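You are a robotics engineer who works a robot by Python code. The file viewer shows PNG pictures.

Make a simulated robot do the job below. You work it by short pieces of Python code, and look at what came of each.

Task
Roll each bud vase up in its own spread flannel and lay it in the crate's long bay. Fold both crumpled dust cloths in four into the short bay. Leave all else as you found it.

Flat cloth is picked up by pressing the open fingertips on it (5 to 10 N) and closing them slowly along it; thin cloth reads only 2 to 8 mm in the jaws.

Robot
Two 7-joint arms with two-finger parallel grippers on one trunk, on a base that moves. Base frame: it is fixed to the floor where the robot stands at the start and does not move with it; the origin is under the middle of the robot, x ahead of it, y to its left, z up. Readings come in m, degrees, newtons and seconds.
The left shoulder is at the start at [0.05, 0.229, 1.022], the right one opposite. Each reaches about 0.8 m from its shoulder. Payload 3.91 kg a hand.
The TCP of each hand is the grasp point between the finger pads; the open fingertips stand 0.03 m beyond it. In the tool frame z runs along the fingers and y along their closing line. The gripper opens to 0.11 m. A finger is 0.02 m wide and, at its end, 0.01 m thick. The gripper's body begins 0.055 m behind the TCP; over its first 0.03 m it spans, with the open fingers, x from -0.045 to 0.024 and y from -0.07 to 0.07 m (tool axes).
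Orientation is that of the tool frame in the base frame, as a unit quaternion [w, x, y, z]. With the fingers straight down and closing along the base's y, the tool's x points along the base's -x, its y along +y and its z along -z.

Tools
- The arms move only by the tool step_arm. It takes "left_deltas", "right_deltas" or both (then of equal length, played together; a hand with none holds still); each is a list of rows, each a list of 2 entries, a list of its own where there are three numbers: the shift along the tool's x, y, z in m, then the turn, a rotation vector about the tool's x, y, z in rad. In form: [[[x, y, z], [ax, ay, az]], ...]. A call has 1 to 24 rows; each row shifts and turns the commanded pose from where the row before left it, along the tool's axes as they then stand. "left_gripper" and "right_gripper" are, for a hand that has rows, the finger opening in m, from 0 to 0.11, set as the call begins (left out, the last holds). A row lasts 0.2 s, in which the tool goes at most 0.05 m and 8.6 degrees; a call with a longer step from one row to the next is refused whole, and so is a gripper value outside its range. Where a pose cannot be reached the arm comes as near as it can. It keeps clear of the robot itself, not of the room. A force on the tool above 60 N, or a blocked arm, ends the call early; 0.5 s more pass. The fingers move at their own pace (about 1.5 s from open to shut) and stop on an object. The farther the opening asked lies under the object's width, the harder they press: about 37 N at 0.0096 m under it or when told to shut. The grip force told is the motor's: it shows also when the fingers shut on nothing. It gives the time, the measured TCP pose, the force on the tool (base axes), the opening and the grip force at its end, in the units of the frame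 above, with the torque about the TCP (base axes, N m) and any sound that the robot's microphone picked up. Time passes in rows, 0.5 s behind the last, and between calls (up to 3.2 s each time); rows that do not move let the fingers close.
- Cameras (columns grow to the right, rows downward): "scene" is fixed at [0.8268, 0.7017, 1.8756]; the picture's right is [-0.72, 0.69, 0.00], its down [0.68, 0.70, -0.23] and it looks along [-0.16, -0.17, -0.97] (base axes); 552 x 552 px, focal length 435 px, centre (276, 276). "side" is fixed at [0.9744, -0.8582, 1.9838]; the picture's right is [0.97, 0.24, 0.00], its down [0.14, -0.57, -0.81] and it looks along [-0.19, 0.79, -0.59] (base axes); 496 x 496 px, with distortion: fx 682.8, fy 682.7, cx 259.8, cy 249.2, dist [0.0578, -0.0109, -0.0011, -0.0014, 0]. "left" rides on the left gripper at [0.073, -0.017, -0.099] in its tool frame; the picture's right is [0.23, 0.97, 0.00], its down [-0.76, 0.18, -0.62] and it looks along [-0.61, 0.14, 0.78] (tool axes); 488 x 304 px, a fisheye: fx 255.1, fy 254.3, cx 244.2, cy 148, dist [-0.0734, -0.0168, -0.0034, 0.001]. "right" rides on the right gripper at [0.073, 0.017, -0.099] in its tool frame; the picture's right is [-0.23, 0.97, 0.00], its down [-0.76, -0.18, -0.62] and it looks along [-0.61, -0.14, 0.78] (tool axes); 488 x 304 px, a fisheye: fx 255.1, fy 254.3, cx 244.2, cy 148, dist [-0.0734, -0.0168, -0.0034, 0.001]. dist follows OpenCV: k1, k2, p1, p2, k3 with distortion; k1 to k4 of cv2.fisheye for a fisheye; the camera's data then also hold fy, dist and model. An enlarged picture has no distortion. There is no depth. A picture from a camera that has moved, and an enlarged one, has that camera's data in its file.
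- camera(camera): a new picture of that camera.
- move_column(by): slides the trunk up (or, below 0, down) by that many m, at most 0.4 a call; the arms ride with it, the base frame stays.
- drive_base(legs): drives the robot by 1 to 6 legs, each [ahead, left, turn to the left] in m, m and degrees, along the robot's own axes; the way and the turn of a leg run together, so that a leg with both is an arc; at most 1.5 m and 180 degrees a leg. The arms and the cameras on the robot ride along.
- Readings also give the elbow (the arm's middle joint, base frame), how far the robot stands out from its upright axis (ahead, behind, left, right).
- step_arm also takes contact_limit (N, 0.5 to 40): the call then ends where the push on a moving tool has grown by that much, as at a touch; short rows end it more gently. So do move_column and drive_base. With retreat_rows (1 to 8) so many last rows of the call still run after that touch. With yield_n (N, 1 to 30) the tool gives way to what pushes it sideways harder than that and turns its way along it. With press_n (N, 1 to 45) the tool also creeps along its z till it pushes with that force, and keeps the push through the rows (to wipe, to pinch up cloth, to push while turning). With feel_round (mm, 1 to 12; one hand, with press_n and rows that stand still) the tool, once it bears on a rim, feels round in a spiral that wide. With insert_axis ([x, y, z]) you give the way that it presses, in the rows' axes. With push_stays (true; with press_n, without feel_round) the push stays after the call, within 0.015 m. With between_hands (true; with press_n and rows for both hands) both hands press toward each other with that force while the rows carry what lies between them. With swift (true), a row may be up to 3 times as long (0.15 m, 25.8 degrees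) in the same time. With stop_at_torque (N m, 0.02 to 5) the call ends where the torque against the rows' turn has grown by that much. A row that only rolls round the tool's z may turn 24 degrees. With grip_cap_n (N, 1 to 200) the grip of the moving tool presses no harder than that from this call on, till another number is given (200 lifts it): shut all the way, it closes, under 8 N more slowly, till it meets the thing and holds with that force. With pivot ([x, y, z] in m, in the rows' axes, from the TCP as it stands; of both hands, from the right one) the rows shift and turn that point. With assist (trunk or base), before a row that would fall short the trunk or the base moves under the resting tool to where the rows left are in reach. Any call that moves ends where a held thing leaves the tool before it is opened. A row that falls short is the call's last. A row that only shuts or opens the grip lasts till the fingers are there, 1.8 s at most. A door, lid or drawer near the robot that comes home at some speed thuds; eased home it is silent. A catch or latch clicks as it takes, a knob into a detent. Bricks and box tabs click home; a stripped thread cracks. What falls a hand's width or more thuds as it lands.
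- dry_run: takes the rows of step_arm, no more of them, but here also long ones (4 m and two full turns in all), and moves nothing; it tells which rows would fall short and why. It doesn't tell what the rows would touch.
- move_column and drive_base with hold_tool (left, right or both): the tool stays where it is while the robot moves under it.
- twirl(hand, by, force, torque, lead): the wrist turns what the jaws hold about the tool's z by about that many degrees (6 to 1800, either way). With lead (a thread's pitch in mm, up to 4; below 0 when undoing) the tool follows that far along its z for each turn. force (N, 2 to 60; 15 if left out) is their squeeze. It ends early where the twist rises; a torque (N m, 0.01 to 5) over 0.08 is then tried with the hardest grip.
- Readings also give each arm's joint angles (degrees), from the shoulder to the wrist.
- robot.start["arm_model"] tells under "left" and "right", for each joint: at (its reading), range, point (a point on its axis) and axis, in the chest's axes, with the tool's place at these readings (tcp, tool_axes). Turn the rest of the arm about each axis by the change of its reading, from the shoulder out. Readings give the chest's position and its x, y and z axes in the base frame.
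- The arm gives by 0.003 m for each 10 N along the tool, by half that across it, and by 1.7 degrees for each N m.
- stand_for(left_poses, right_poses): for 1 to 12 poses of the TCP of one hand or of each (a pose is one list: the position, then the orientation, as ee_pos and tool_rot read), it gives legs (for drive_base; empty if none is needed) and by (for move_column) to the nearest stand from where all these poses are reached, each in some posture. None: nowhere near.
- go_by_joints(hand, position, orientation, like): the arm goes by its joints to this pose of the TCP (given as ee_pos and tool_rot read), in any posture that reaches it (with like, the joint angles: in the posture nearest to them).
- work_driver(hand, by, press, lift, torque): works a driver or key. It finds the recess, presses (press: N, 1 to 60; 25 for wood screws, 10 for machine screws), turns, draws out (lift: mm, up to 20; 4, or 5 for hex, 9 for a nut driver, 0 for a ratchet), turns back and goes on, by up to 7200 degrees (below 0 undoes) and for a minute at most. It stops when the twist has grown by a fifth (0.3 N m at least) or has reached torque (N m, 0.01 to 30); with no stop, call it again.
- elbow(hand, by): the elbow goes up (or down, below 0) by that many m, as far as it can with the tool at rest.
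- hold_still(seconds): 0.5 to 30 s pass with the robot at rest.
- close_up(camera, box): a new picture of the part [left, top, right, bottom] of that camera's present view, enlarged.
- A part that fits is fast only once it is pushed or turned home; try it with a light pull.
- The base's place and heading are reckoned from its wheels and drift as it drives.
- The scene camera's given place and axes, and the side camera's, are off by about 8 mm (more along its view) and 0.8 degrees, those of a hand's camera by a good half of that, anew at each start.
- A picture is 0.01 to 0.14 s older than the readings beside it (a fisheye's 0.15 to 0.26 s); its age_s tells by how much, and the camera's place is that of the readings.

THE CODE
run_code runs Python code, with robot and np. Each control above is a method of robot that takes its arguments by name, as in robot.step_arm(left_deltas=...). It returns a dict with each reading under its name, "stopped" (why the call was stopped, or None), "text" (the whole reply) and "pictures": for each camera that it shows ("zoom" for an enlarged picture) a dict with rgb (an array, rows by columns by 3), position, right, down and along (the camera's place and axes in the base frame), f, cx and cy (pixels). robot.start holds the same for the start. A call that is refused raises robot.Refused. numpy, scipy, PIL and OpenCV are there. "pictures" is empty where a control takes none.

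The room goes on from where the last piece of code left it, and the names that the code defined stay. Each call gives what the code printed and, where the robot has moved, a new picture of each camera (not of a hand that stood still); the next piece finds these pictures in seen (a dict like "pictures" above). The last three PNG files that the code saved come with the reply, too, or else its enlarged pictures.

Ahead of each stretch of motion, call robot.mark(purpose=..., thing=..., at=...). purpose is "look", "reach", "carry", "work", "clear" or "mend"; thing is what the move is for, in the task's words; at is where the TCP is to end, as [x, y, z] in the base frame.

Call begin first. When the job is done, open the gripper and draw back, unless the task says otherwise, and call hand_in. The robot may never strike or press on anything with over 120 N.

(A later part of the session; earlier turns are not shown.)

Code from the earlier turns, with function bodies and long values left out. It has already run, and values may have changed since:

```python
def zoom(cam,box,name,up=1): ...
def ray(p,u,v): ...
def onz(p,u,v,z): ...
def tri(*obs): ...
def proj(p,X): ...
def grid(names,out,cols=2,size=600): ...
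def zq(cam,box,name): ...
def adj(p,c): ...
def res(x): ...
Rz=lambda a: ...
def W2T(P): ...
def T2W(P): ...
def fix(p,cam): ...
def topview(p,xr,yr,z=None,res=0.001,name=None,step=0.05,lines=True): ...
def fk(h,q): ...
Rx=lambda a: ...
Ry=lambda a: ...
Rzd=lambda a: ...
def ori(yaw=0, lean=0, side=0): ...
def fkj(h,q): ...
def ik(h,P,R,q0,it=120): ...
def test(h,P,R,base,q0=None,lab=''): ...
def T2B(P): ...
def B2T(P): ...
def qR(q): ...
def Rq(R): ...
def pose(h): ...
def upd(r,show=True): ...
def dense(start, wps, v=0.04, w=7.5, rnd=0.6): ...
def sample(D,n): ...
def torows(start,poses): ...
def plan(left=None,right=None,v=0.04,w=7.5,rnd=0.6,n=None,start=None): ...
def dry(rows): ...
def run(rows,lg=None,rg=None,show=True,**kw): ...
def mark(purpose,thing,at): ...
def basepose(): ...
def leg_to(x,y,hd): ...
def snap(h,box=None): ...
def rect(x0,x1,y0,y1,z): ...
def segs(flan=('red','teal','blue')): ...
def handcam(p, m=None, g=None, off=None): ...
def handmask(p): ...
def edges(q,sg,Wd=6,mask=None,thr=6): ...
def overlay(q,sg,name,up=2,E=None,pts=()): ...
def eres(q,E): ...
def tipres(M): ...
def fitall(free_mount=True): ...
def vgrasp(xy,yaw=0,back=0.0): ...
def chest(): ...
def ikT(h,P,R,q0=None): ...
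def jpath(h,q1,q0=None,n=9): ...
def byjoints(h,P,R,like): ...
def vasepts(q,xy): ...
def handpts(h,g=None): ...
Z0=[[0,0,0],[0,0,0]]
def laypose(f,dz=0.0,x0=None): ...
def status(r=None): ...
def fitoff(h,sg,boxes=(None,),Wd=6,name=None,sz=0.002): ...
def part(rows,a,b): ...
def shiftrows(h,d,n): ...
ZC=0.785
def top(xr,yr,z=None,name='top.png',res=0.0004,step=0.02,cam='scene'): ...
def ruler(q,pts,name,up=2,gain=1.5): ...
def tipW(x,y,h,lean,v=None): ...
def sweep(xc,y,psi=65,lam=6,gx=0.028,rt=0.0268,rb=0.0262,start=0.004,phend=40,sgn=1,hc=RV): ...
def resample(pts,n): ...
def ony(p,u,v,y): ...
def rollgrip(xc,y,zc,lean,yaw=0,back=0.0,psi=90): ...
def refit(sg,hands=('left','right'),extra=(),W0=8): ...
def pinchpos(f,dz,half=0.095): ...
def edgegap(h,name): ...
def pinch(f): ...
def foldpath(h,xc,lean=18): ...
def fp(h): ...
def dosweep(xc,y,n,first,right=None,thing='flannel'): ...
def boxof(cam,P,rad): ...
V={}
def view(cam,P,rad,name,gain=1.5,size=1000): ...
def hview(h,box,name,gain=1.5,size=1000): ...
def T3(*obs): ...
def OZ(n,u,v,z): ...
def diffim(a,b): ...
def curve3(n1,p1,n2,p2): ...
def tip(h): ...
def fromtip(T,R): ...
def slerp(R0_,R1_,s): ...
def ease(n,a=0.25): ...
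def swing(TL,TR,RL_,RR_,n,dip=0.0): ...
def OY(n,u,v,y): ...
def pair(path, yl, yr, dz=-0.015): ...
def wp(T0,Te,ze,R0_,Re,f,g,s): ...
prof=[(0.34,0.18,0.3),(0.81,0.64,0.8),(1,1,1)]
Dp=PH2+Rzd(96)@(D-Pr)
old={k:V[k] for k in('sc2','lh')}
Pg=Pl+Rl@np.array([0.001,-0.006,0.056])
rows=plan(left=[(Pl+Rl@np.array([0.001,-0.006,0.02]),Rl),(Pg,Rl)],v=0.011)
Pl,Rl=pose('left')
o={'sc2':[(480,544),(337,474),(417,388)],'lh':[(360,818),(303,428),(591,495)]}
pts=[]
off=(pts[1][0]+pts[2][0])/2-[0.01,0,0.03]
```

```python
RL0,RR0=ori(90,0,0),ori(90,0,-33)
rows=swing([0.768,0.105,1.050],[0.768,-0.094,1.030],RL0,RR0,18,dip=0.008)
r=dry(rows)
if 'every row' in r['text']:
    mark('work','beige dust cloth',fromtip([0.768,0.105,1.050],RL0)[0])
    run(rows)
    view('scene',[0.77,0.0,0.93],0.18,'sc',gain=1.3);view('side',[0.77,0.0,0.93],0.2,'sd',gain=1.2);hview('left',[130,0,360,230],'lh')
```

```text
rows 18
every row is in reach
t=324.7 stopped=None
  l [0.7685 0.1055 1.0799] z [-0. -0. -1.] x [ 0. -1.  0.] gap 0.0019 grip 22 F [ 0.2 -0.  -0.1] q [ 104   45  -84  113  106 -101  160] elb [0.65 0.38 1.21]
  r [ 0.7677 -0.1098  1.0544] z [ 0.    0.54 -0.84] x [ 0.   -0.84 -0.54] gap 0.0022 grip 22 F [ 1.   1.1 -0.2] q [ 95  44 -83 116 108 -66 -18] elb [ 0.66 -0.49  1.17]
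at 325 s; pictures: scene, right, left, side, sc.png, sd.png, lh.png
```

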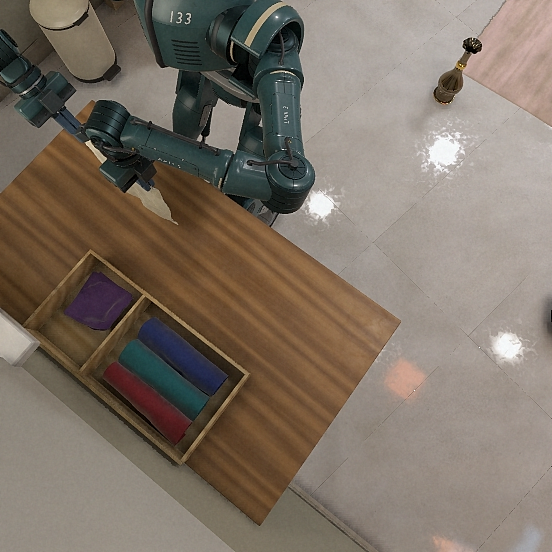

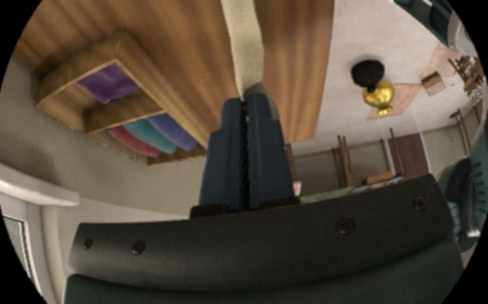

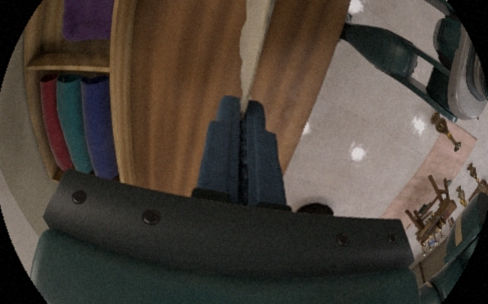

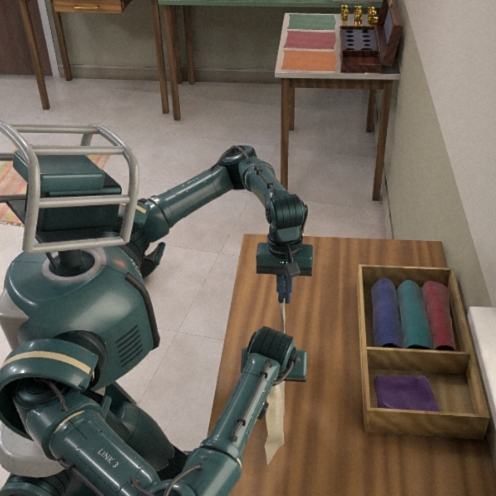

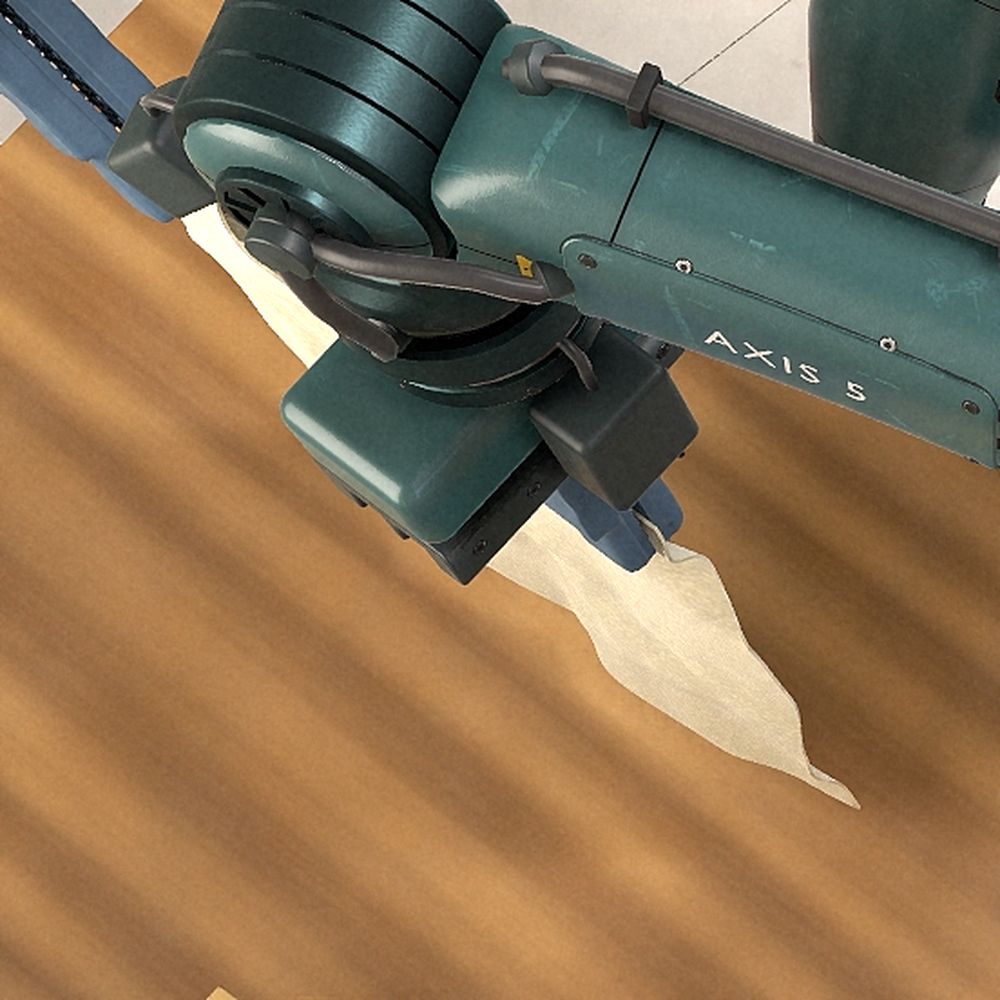

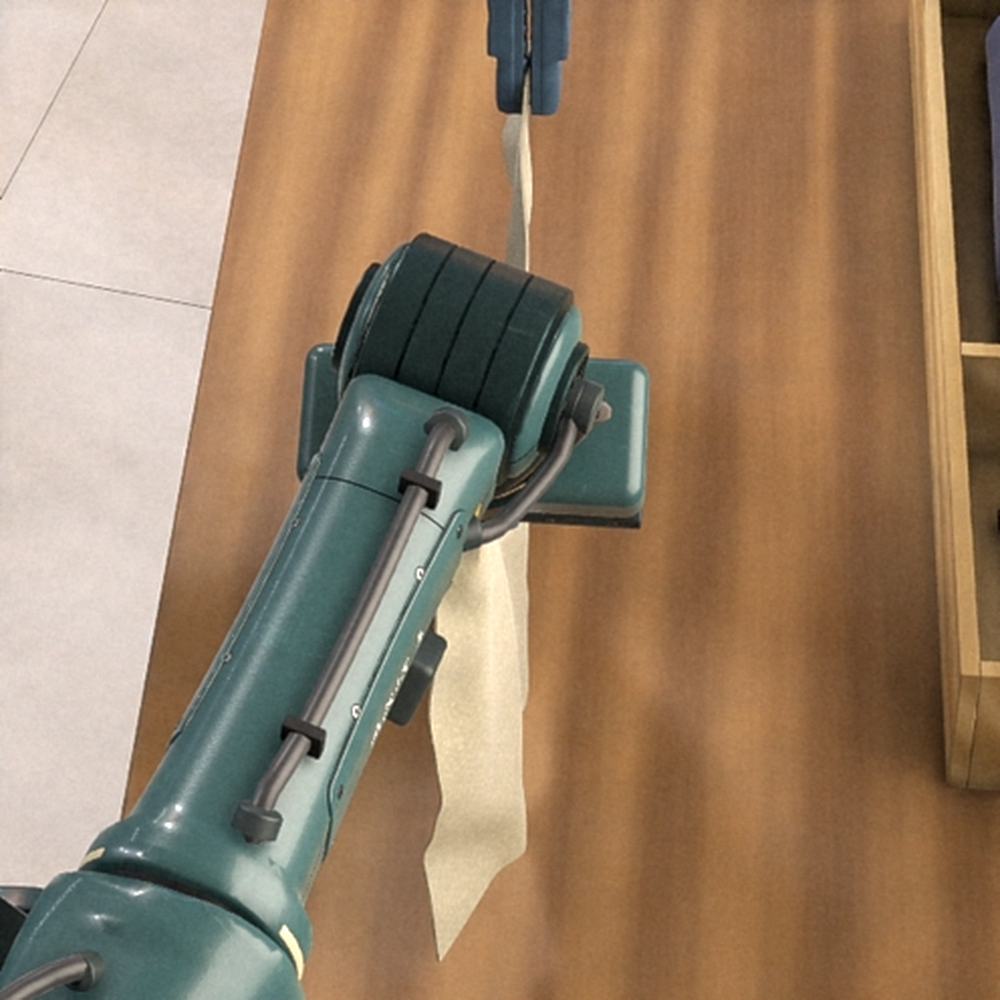

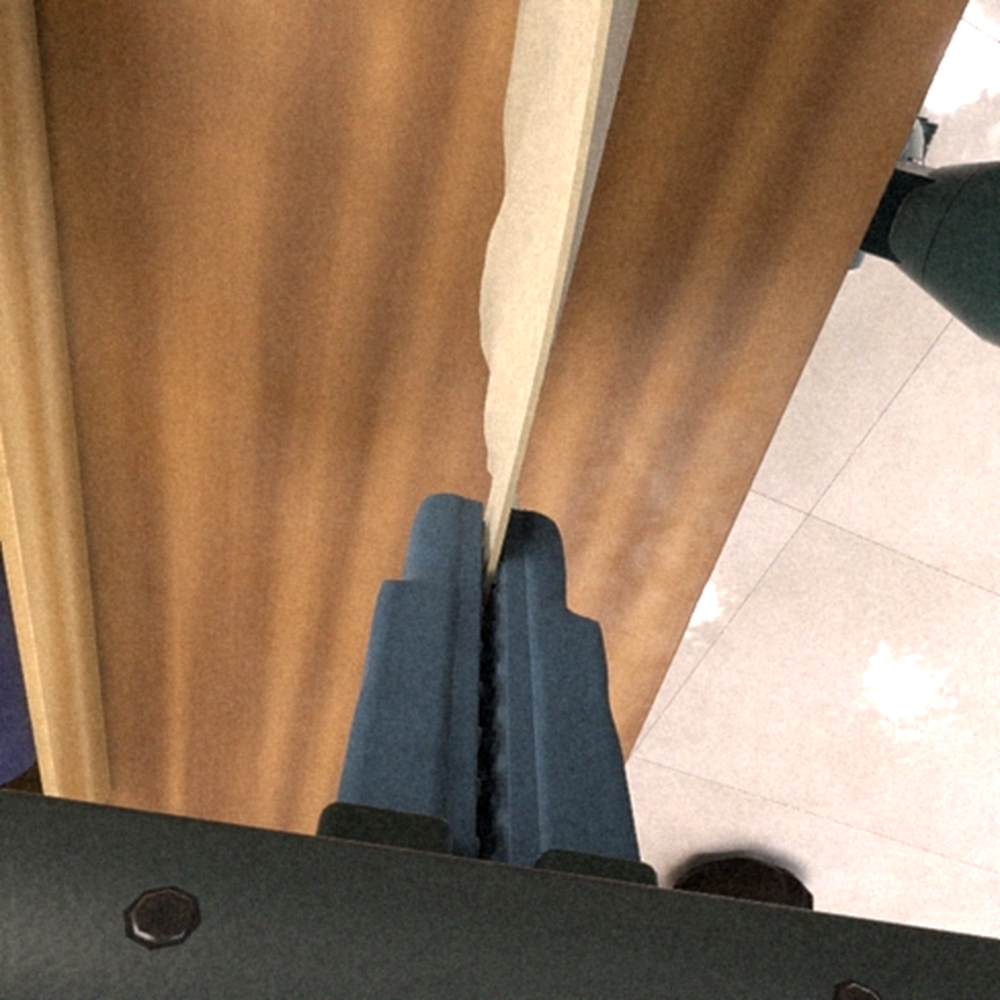

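```python
for y in (0.115,0.125):print(OY('sc',860,808,y))
for y in (-0.12,-0.135):print(OY('sd',440,960,y))
path=[(0.776,1.027,RL0,RR0),(0.810,1.004,RL0,RR0),(0.920,0.900,RL0,RR0)]
rows=plan(**pair(path,0.107,-0.092,dz=-0.02),v=0.014)
r=dry(rows)
if 'every row' in r['text']:
    mark('work','beige dust cloth',fromtip([0.920,0.107,0.90],RL0)[0])
    run(rows)
    top((0.72,0.98),(-0.17,0.18),ZC,'a.png',res=0.00035,step=0.02)
    view('side',[0.86,0.0,0.82],0.17,'sd',gain=1.2)
    pf=handcam(snap('left'));pf['rgb']=np.clip(pf['rgb']*1.5,0,255).astype(np.uint8)
    topview(pf,(0.72,0.98),(-0.17,0.18),ZC,0.00035,'b.png',0.02)
```

```text
[0.7632 0.115  0.8097]
[0.7667 0.125  0.8338]
[ 0.7538 -0.12    0.8045]
[ 0.7551 -0.135   0.8249]
rows 18
every row is in reach
t=329.4 stopped=None
  l [0.9205 0.1061 0.9298] z [ 0.  0. -1.] x [-0. -1. -0.] gap 0.0019 grip 22 F [ 0.2 -0.  -0.1] q [ 87  31 -92  78  88 -86 137] elb [0.7  0.31 1.14]
  r [ 0.9199 -0.1091  0.9057] z [-0.    0.55 -0.83] x [-0.   -0.83 -0.55] gap 0.0022 grip 22 F [ 1.   0.7 -0.1] q [ 78  28 -86  76 105 -62 -50] elb [ 0.7  -0.41  1.09]
at 330 s; pictures: scene, right, left, side, a.png, sd.png, b.png
```

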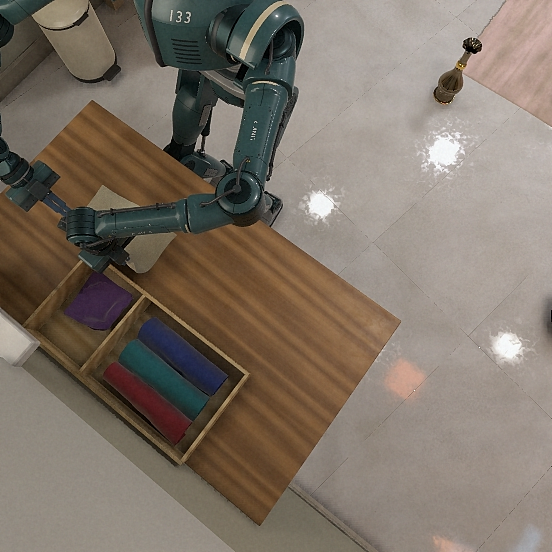

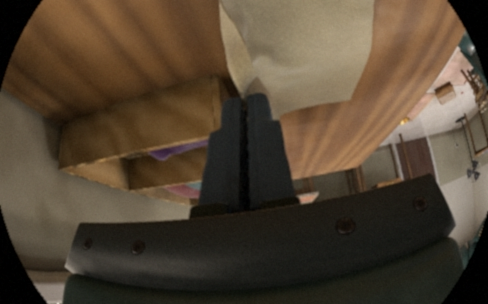

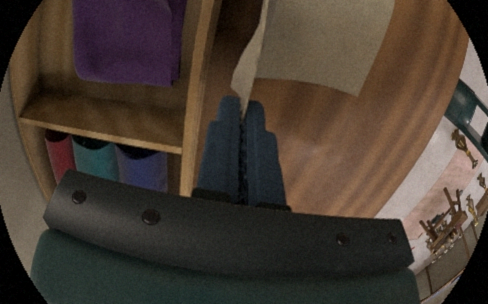

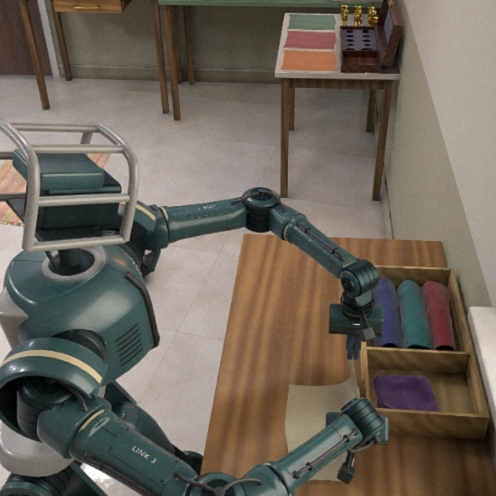

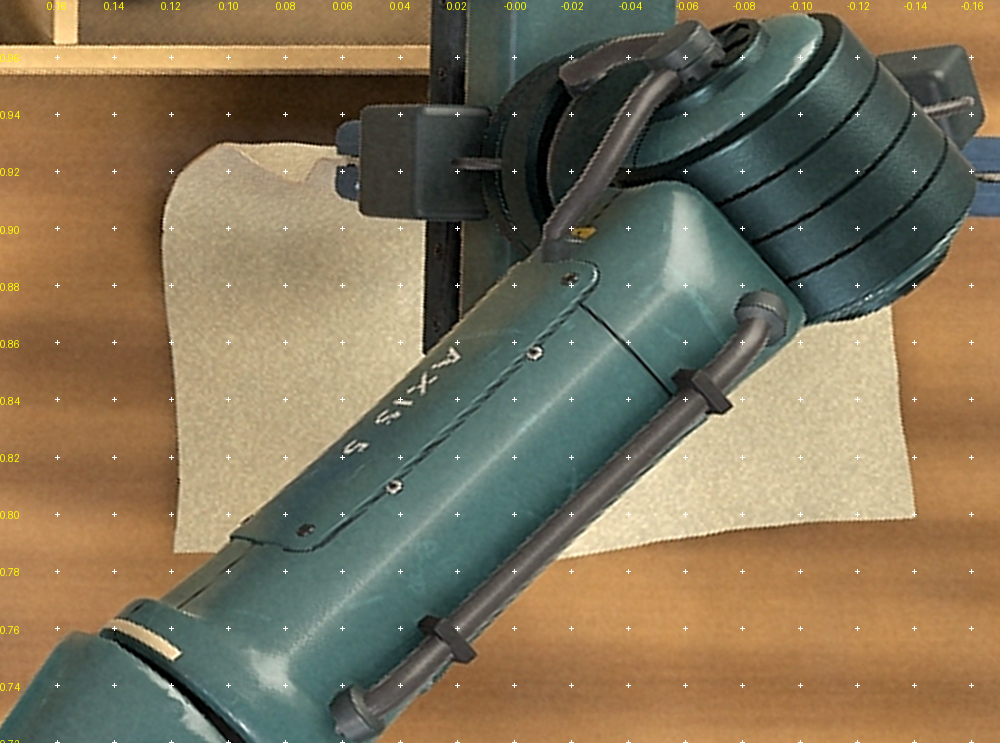

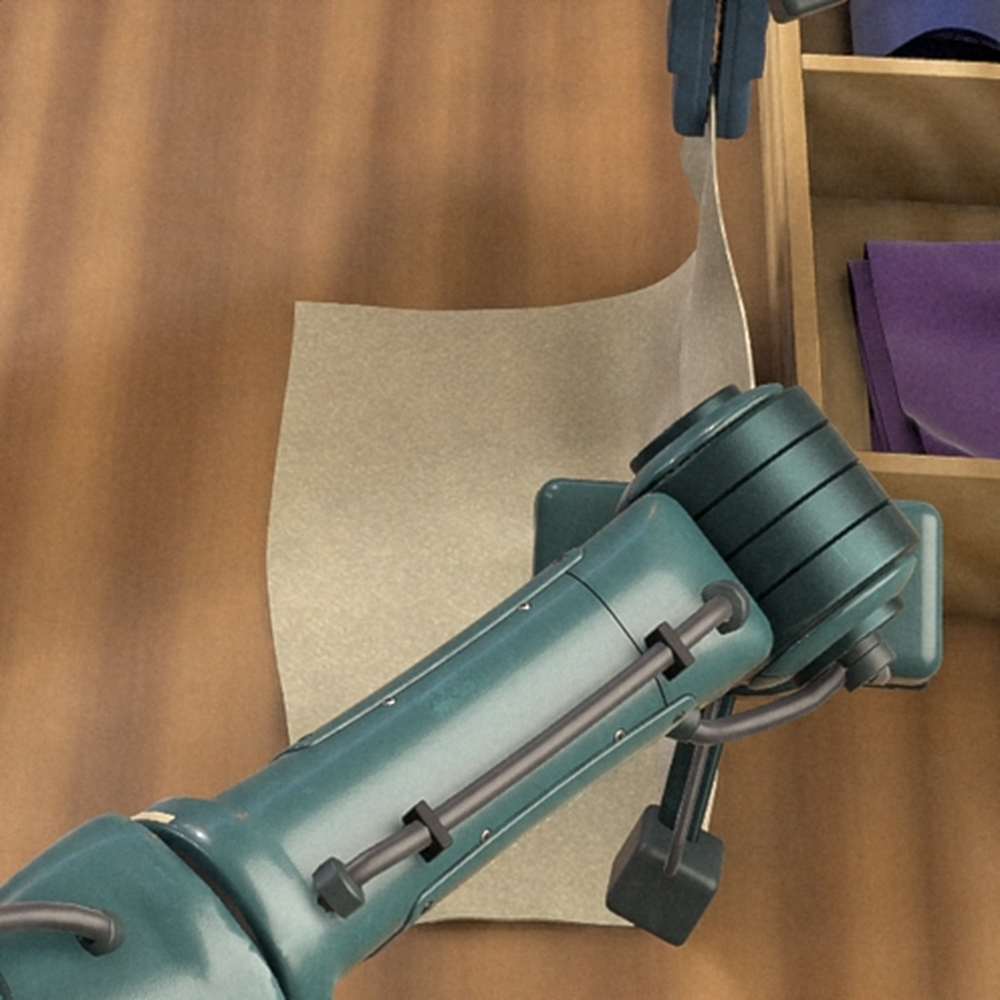

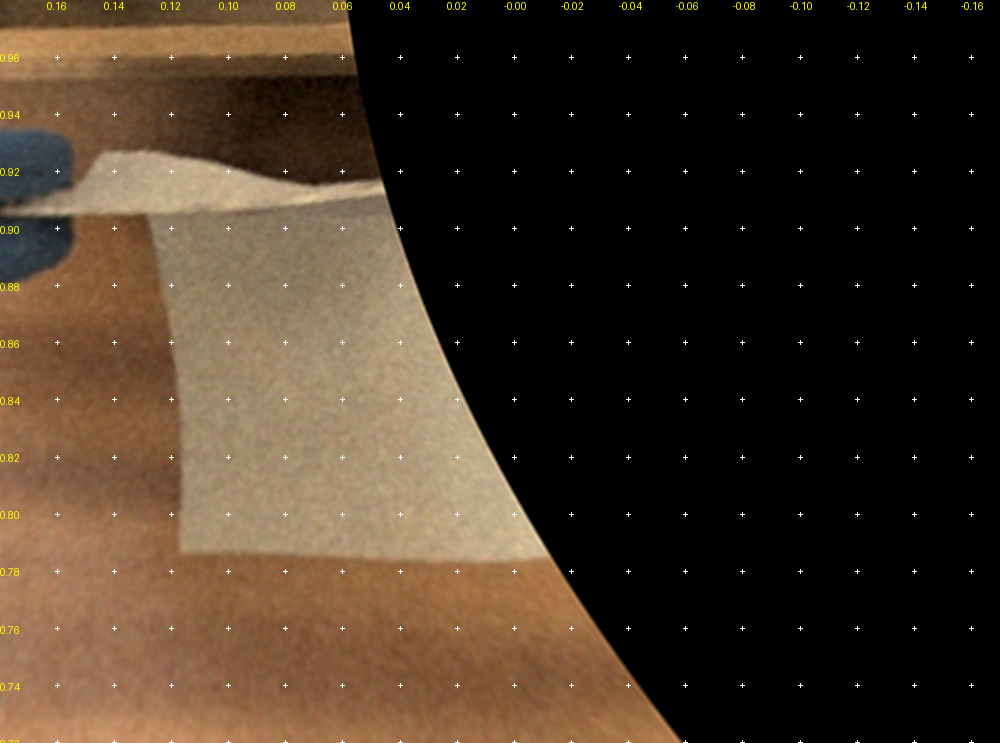

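```python
Cl=np.array([0.787,0.118]);Br=np.array([0.799,-0.137])
u=(Cl-Br)/np.linalg.norm(Cl-Br);w=np.array([u[1],-u[0]]);th=np.degrees(np.arctan2(w[1],w[0]))
TLe=np.array([0.802,0.108]);TRe=np.array([0.832,-0.0915]);print(th,np.linalg.norm(TLe-TRe))
RLe=Rzd(-3)@ori(90,25,4);RRe=ori(135+th)
l0,r0=tip('left'),tip('right')
L=[wp(l0,TLe,0.797,pose('left')[1],RLe,*p) for p in prof];R_=[wp(r0,TRe,0.791,pose('right')[1],RRe,*p) for p in prof]
rows=plan(left=L,right=R_,v=0.012,n=15)
r=dry(rows)
if 'every row' in r['text']:
    mark('work','beige dust cloth',L[-1][0])
    run(rows)
    top((0.72,0.98),(-0.17,0.18),ZC,'a.png',res=0.00035,step=0.02)
    hview('left',[160,10,360,210],'lh',gain=1.3);hview('right',[160,10,360,210],'rh',gain=1.2)
```

```text
2.6942842898561032 0.20174302961936505
rows 15
every row is in reach
t=333.3 stopped=None
  l [0.7889 0.1115 0.8247] z [ 0.42 -0.09 -0.9 ] x [-0.09 -0.99  0.06] gap 0.0019 grip 23 F [-0.5 -0.  -0.1] q [ 68  53 -98 123  41 -66 168] elb [0.61 0.41 1.07]
  r [ 0.8319 -0.0918  0.8231] z [ 0.  0. -1.] x [ 0.74 -0.68  0.  ] gap 0.0022 grip 22 F [1.7 0.9 4.5] q [  83   16 -106   87   84  -72  -65] elb [ 0.72 -0.35  1.11]
at 333 s; pictures: scene, right, left, side, a.png, lh.png, rh.png
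```

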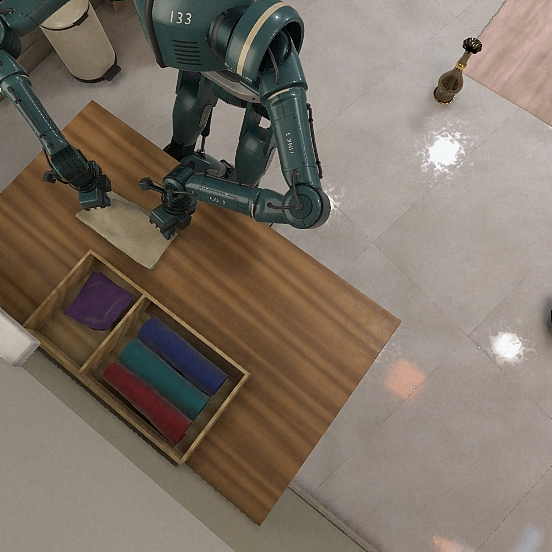

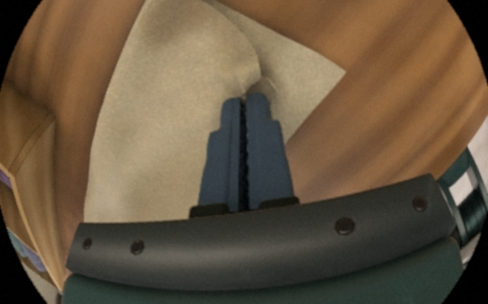

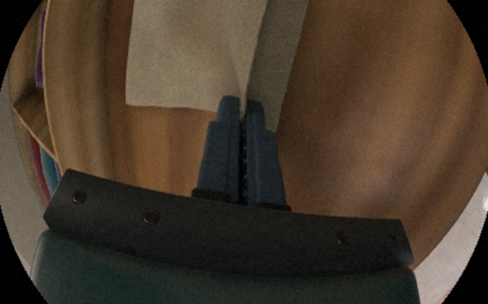

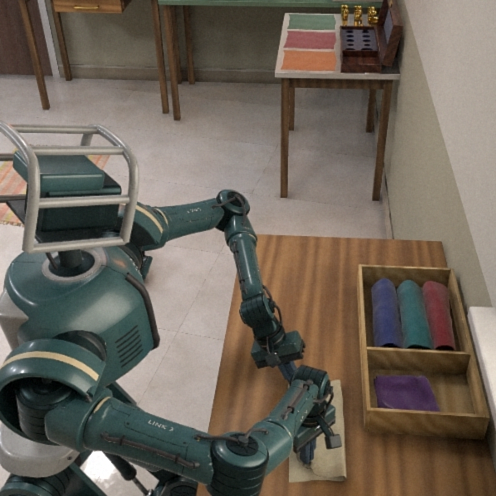

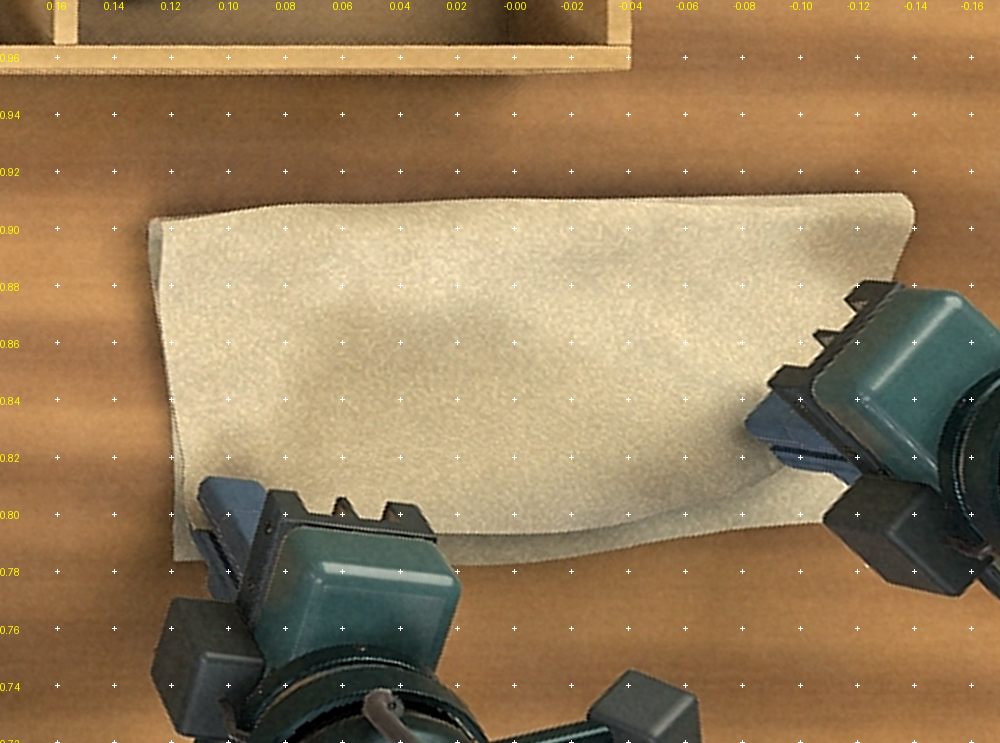

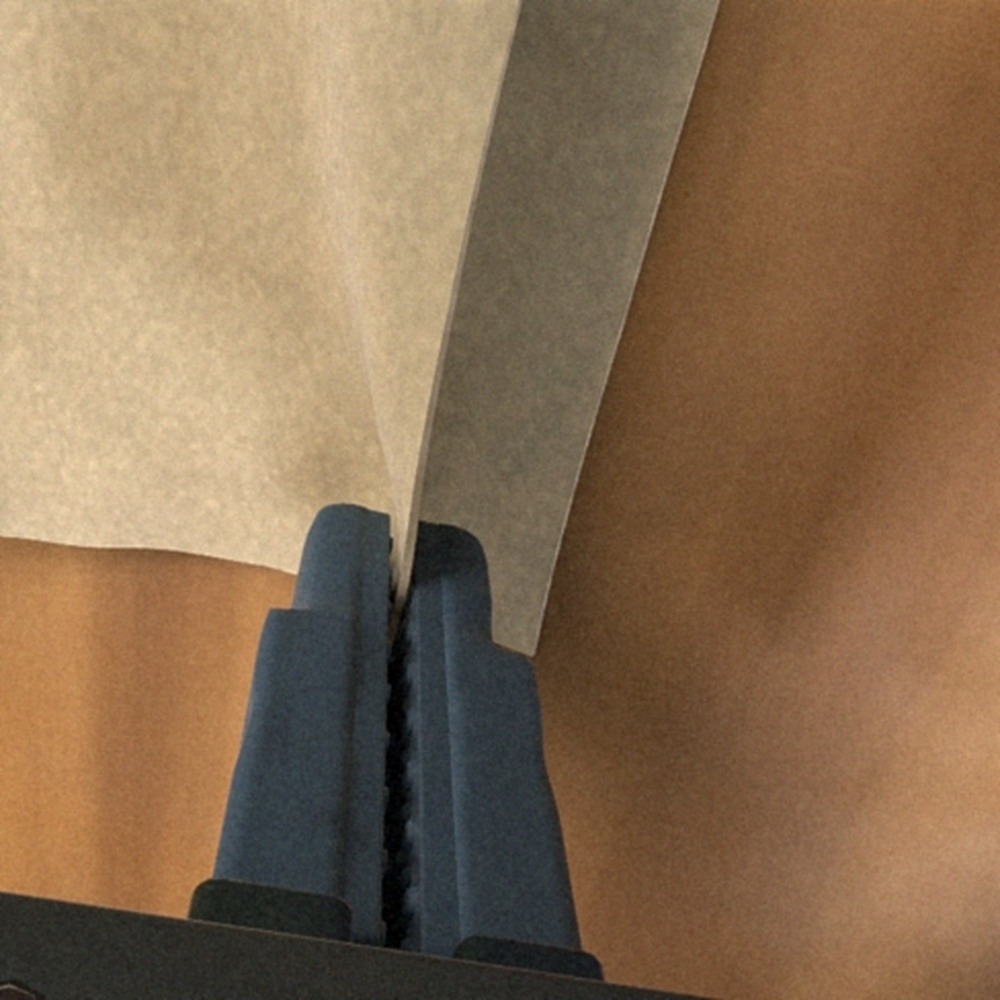

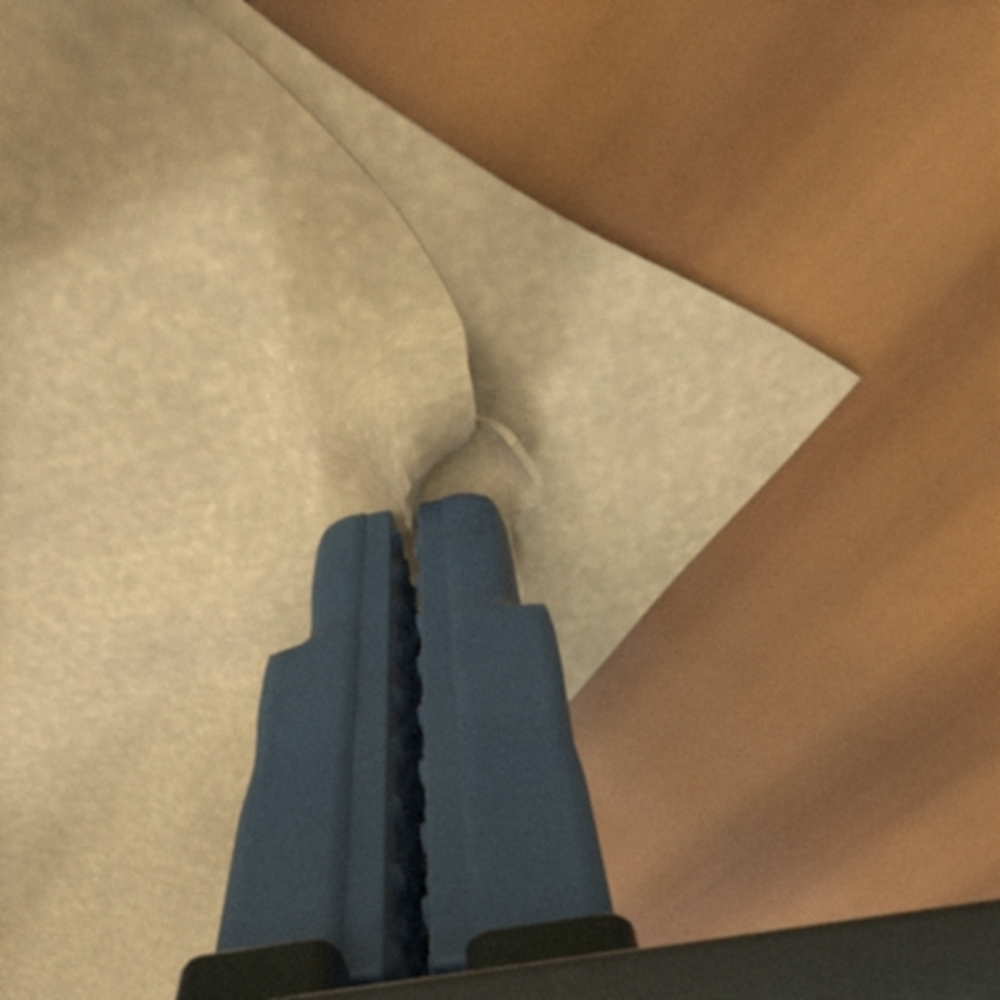

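```python
mark('mend','beige dust cloth',pose('right')[0]+[0,0,0.013])
run({'right':shiftrows('right',[0.001,0.001,0.015],3)})
hview('right',[180,40,340,200],'rh',gain=1.2);view('side',[0.82,-0.1,0.79],0.04,'sd',gain=1.2)
```

```text
t=334.3 stopped=None
  l [0.7892 0.1114 0.8249] z [ 0.42 -0.09 -0.9 ] x [-0.09 -0.99  0.06] gap 0.0019 grip 22 F [-0.4 -0.   0.1] q [ 69  53 -98 123  41 -66 168] elb [0.61 0.41 1.07]
  r [ 0.8332 -0.0905  0.8361] z [ 0.  0. -1.] x [ 0.74 -0.68 -0.  ] gap 0.0022 grip 22 F [ 1.9  1.2 -0.3] q [  84   16 -105   87   85  -73  -65] elb [ 0.72 -0.35  1.12]
at 334 s; pictures: scene, right, side, rh.png, sd.png
```

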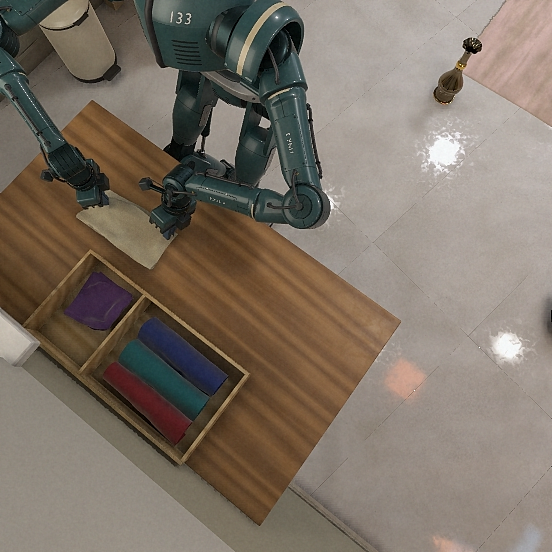

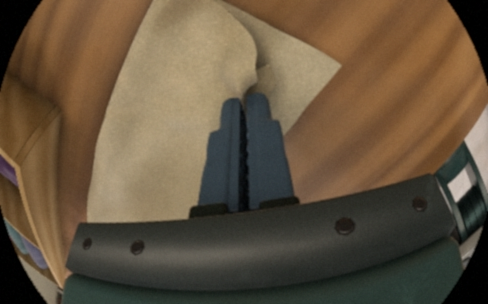

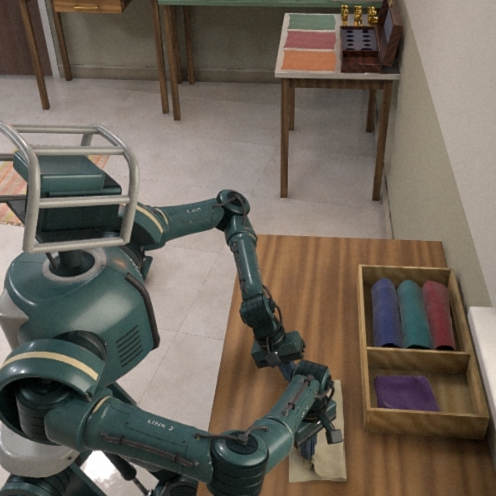

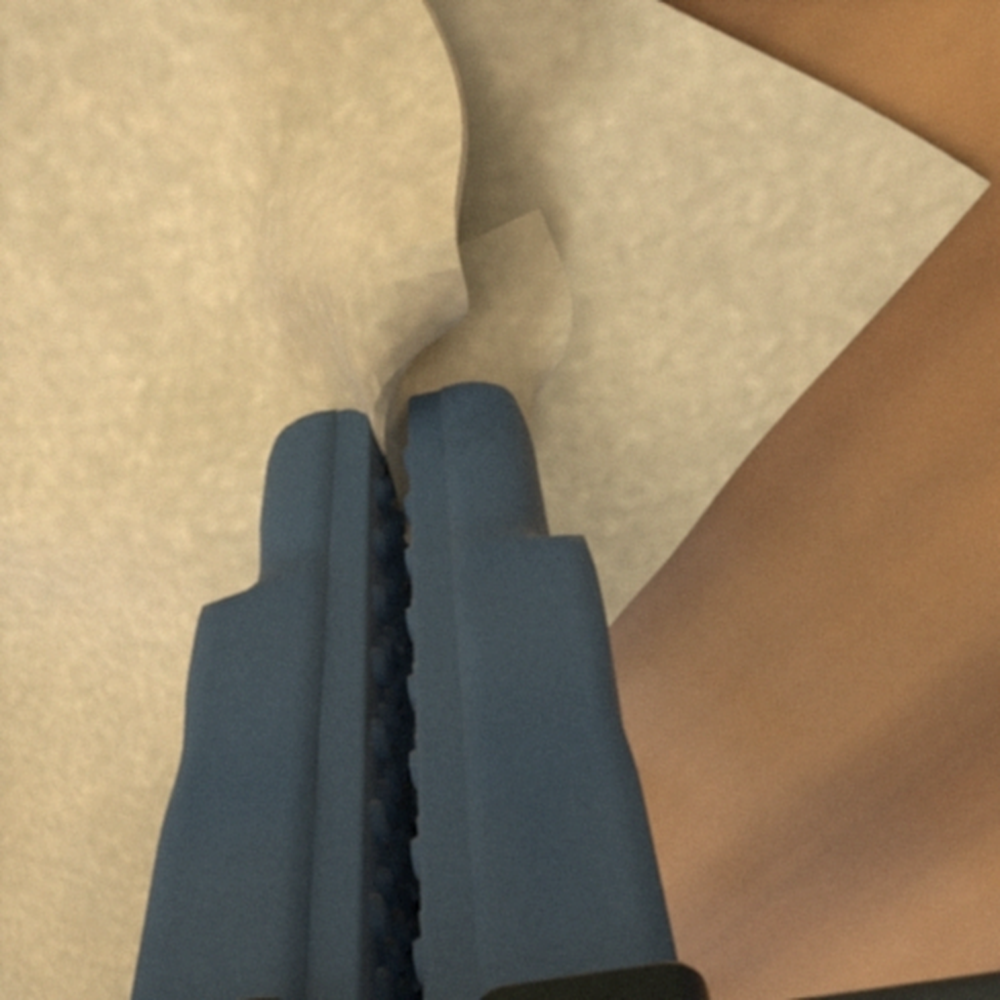

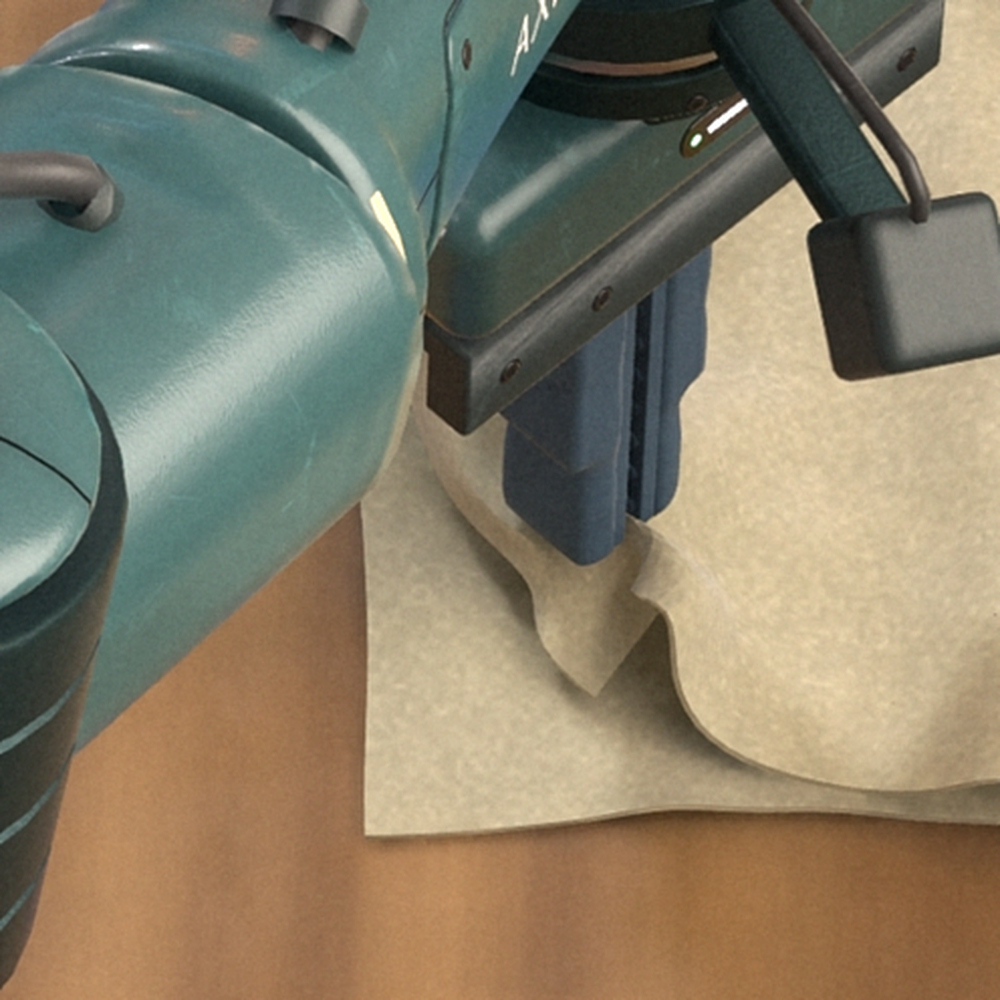

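```python
dg=(u+w)/np.sqrt(2)
mark('clear','beige dust cloth',pose('left')[0]+[0,0,0.05])
rows={'left':shiftrows('left',np.r_[-0.006*w,0.004],3)+[Z0],'right':shiftrows('right',np.r_[-0.016*dg,0.0],3)+[Z0]}
run(rows,lg=0.036,rg=0.044)
top((0.72,0.98),(-0.17,0.18),ZC,'a.png',res=0.00035,step=0.02)
hview('right',[160,10,360,210],'rh',gain=1.2);view('side',[0.82,-0.1,0.79],0.04,'sd',gain=1.2)
```

```text
t=335.5 stopped=None
  l [0.7835 0.1114 0.8292] z [ 0.41 -0.09 -0.91] x [-0.09 -0.99  0.06] gap 0.0358 grip 0 F [-0.4 -0.   0. ] q [ 64  54 -92 124  40 -70 166] elb [0.61 0.41 1.06]
  r [ 0.8223 -0.102   0.8361] z [-0.   -0.01 -1.  ] x [ 0.74 -0.68  0.  ] gap 0.0438 grip 0 F [ 2.3  1.3 -0.3] q [  85   18 -106   91   84  -73  -63] elb [ 0.72 -0.37  1.12]
at 336 s; pictures: scene, right, left, side, a.png, rh.png, sd.png
```

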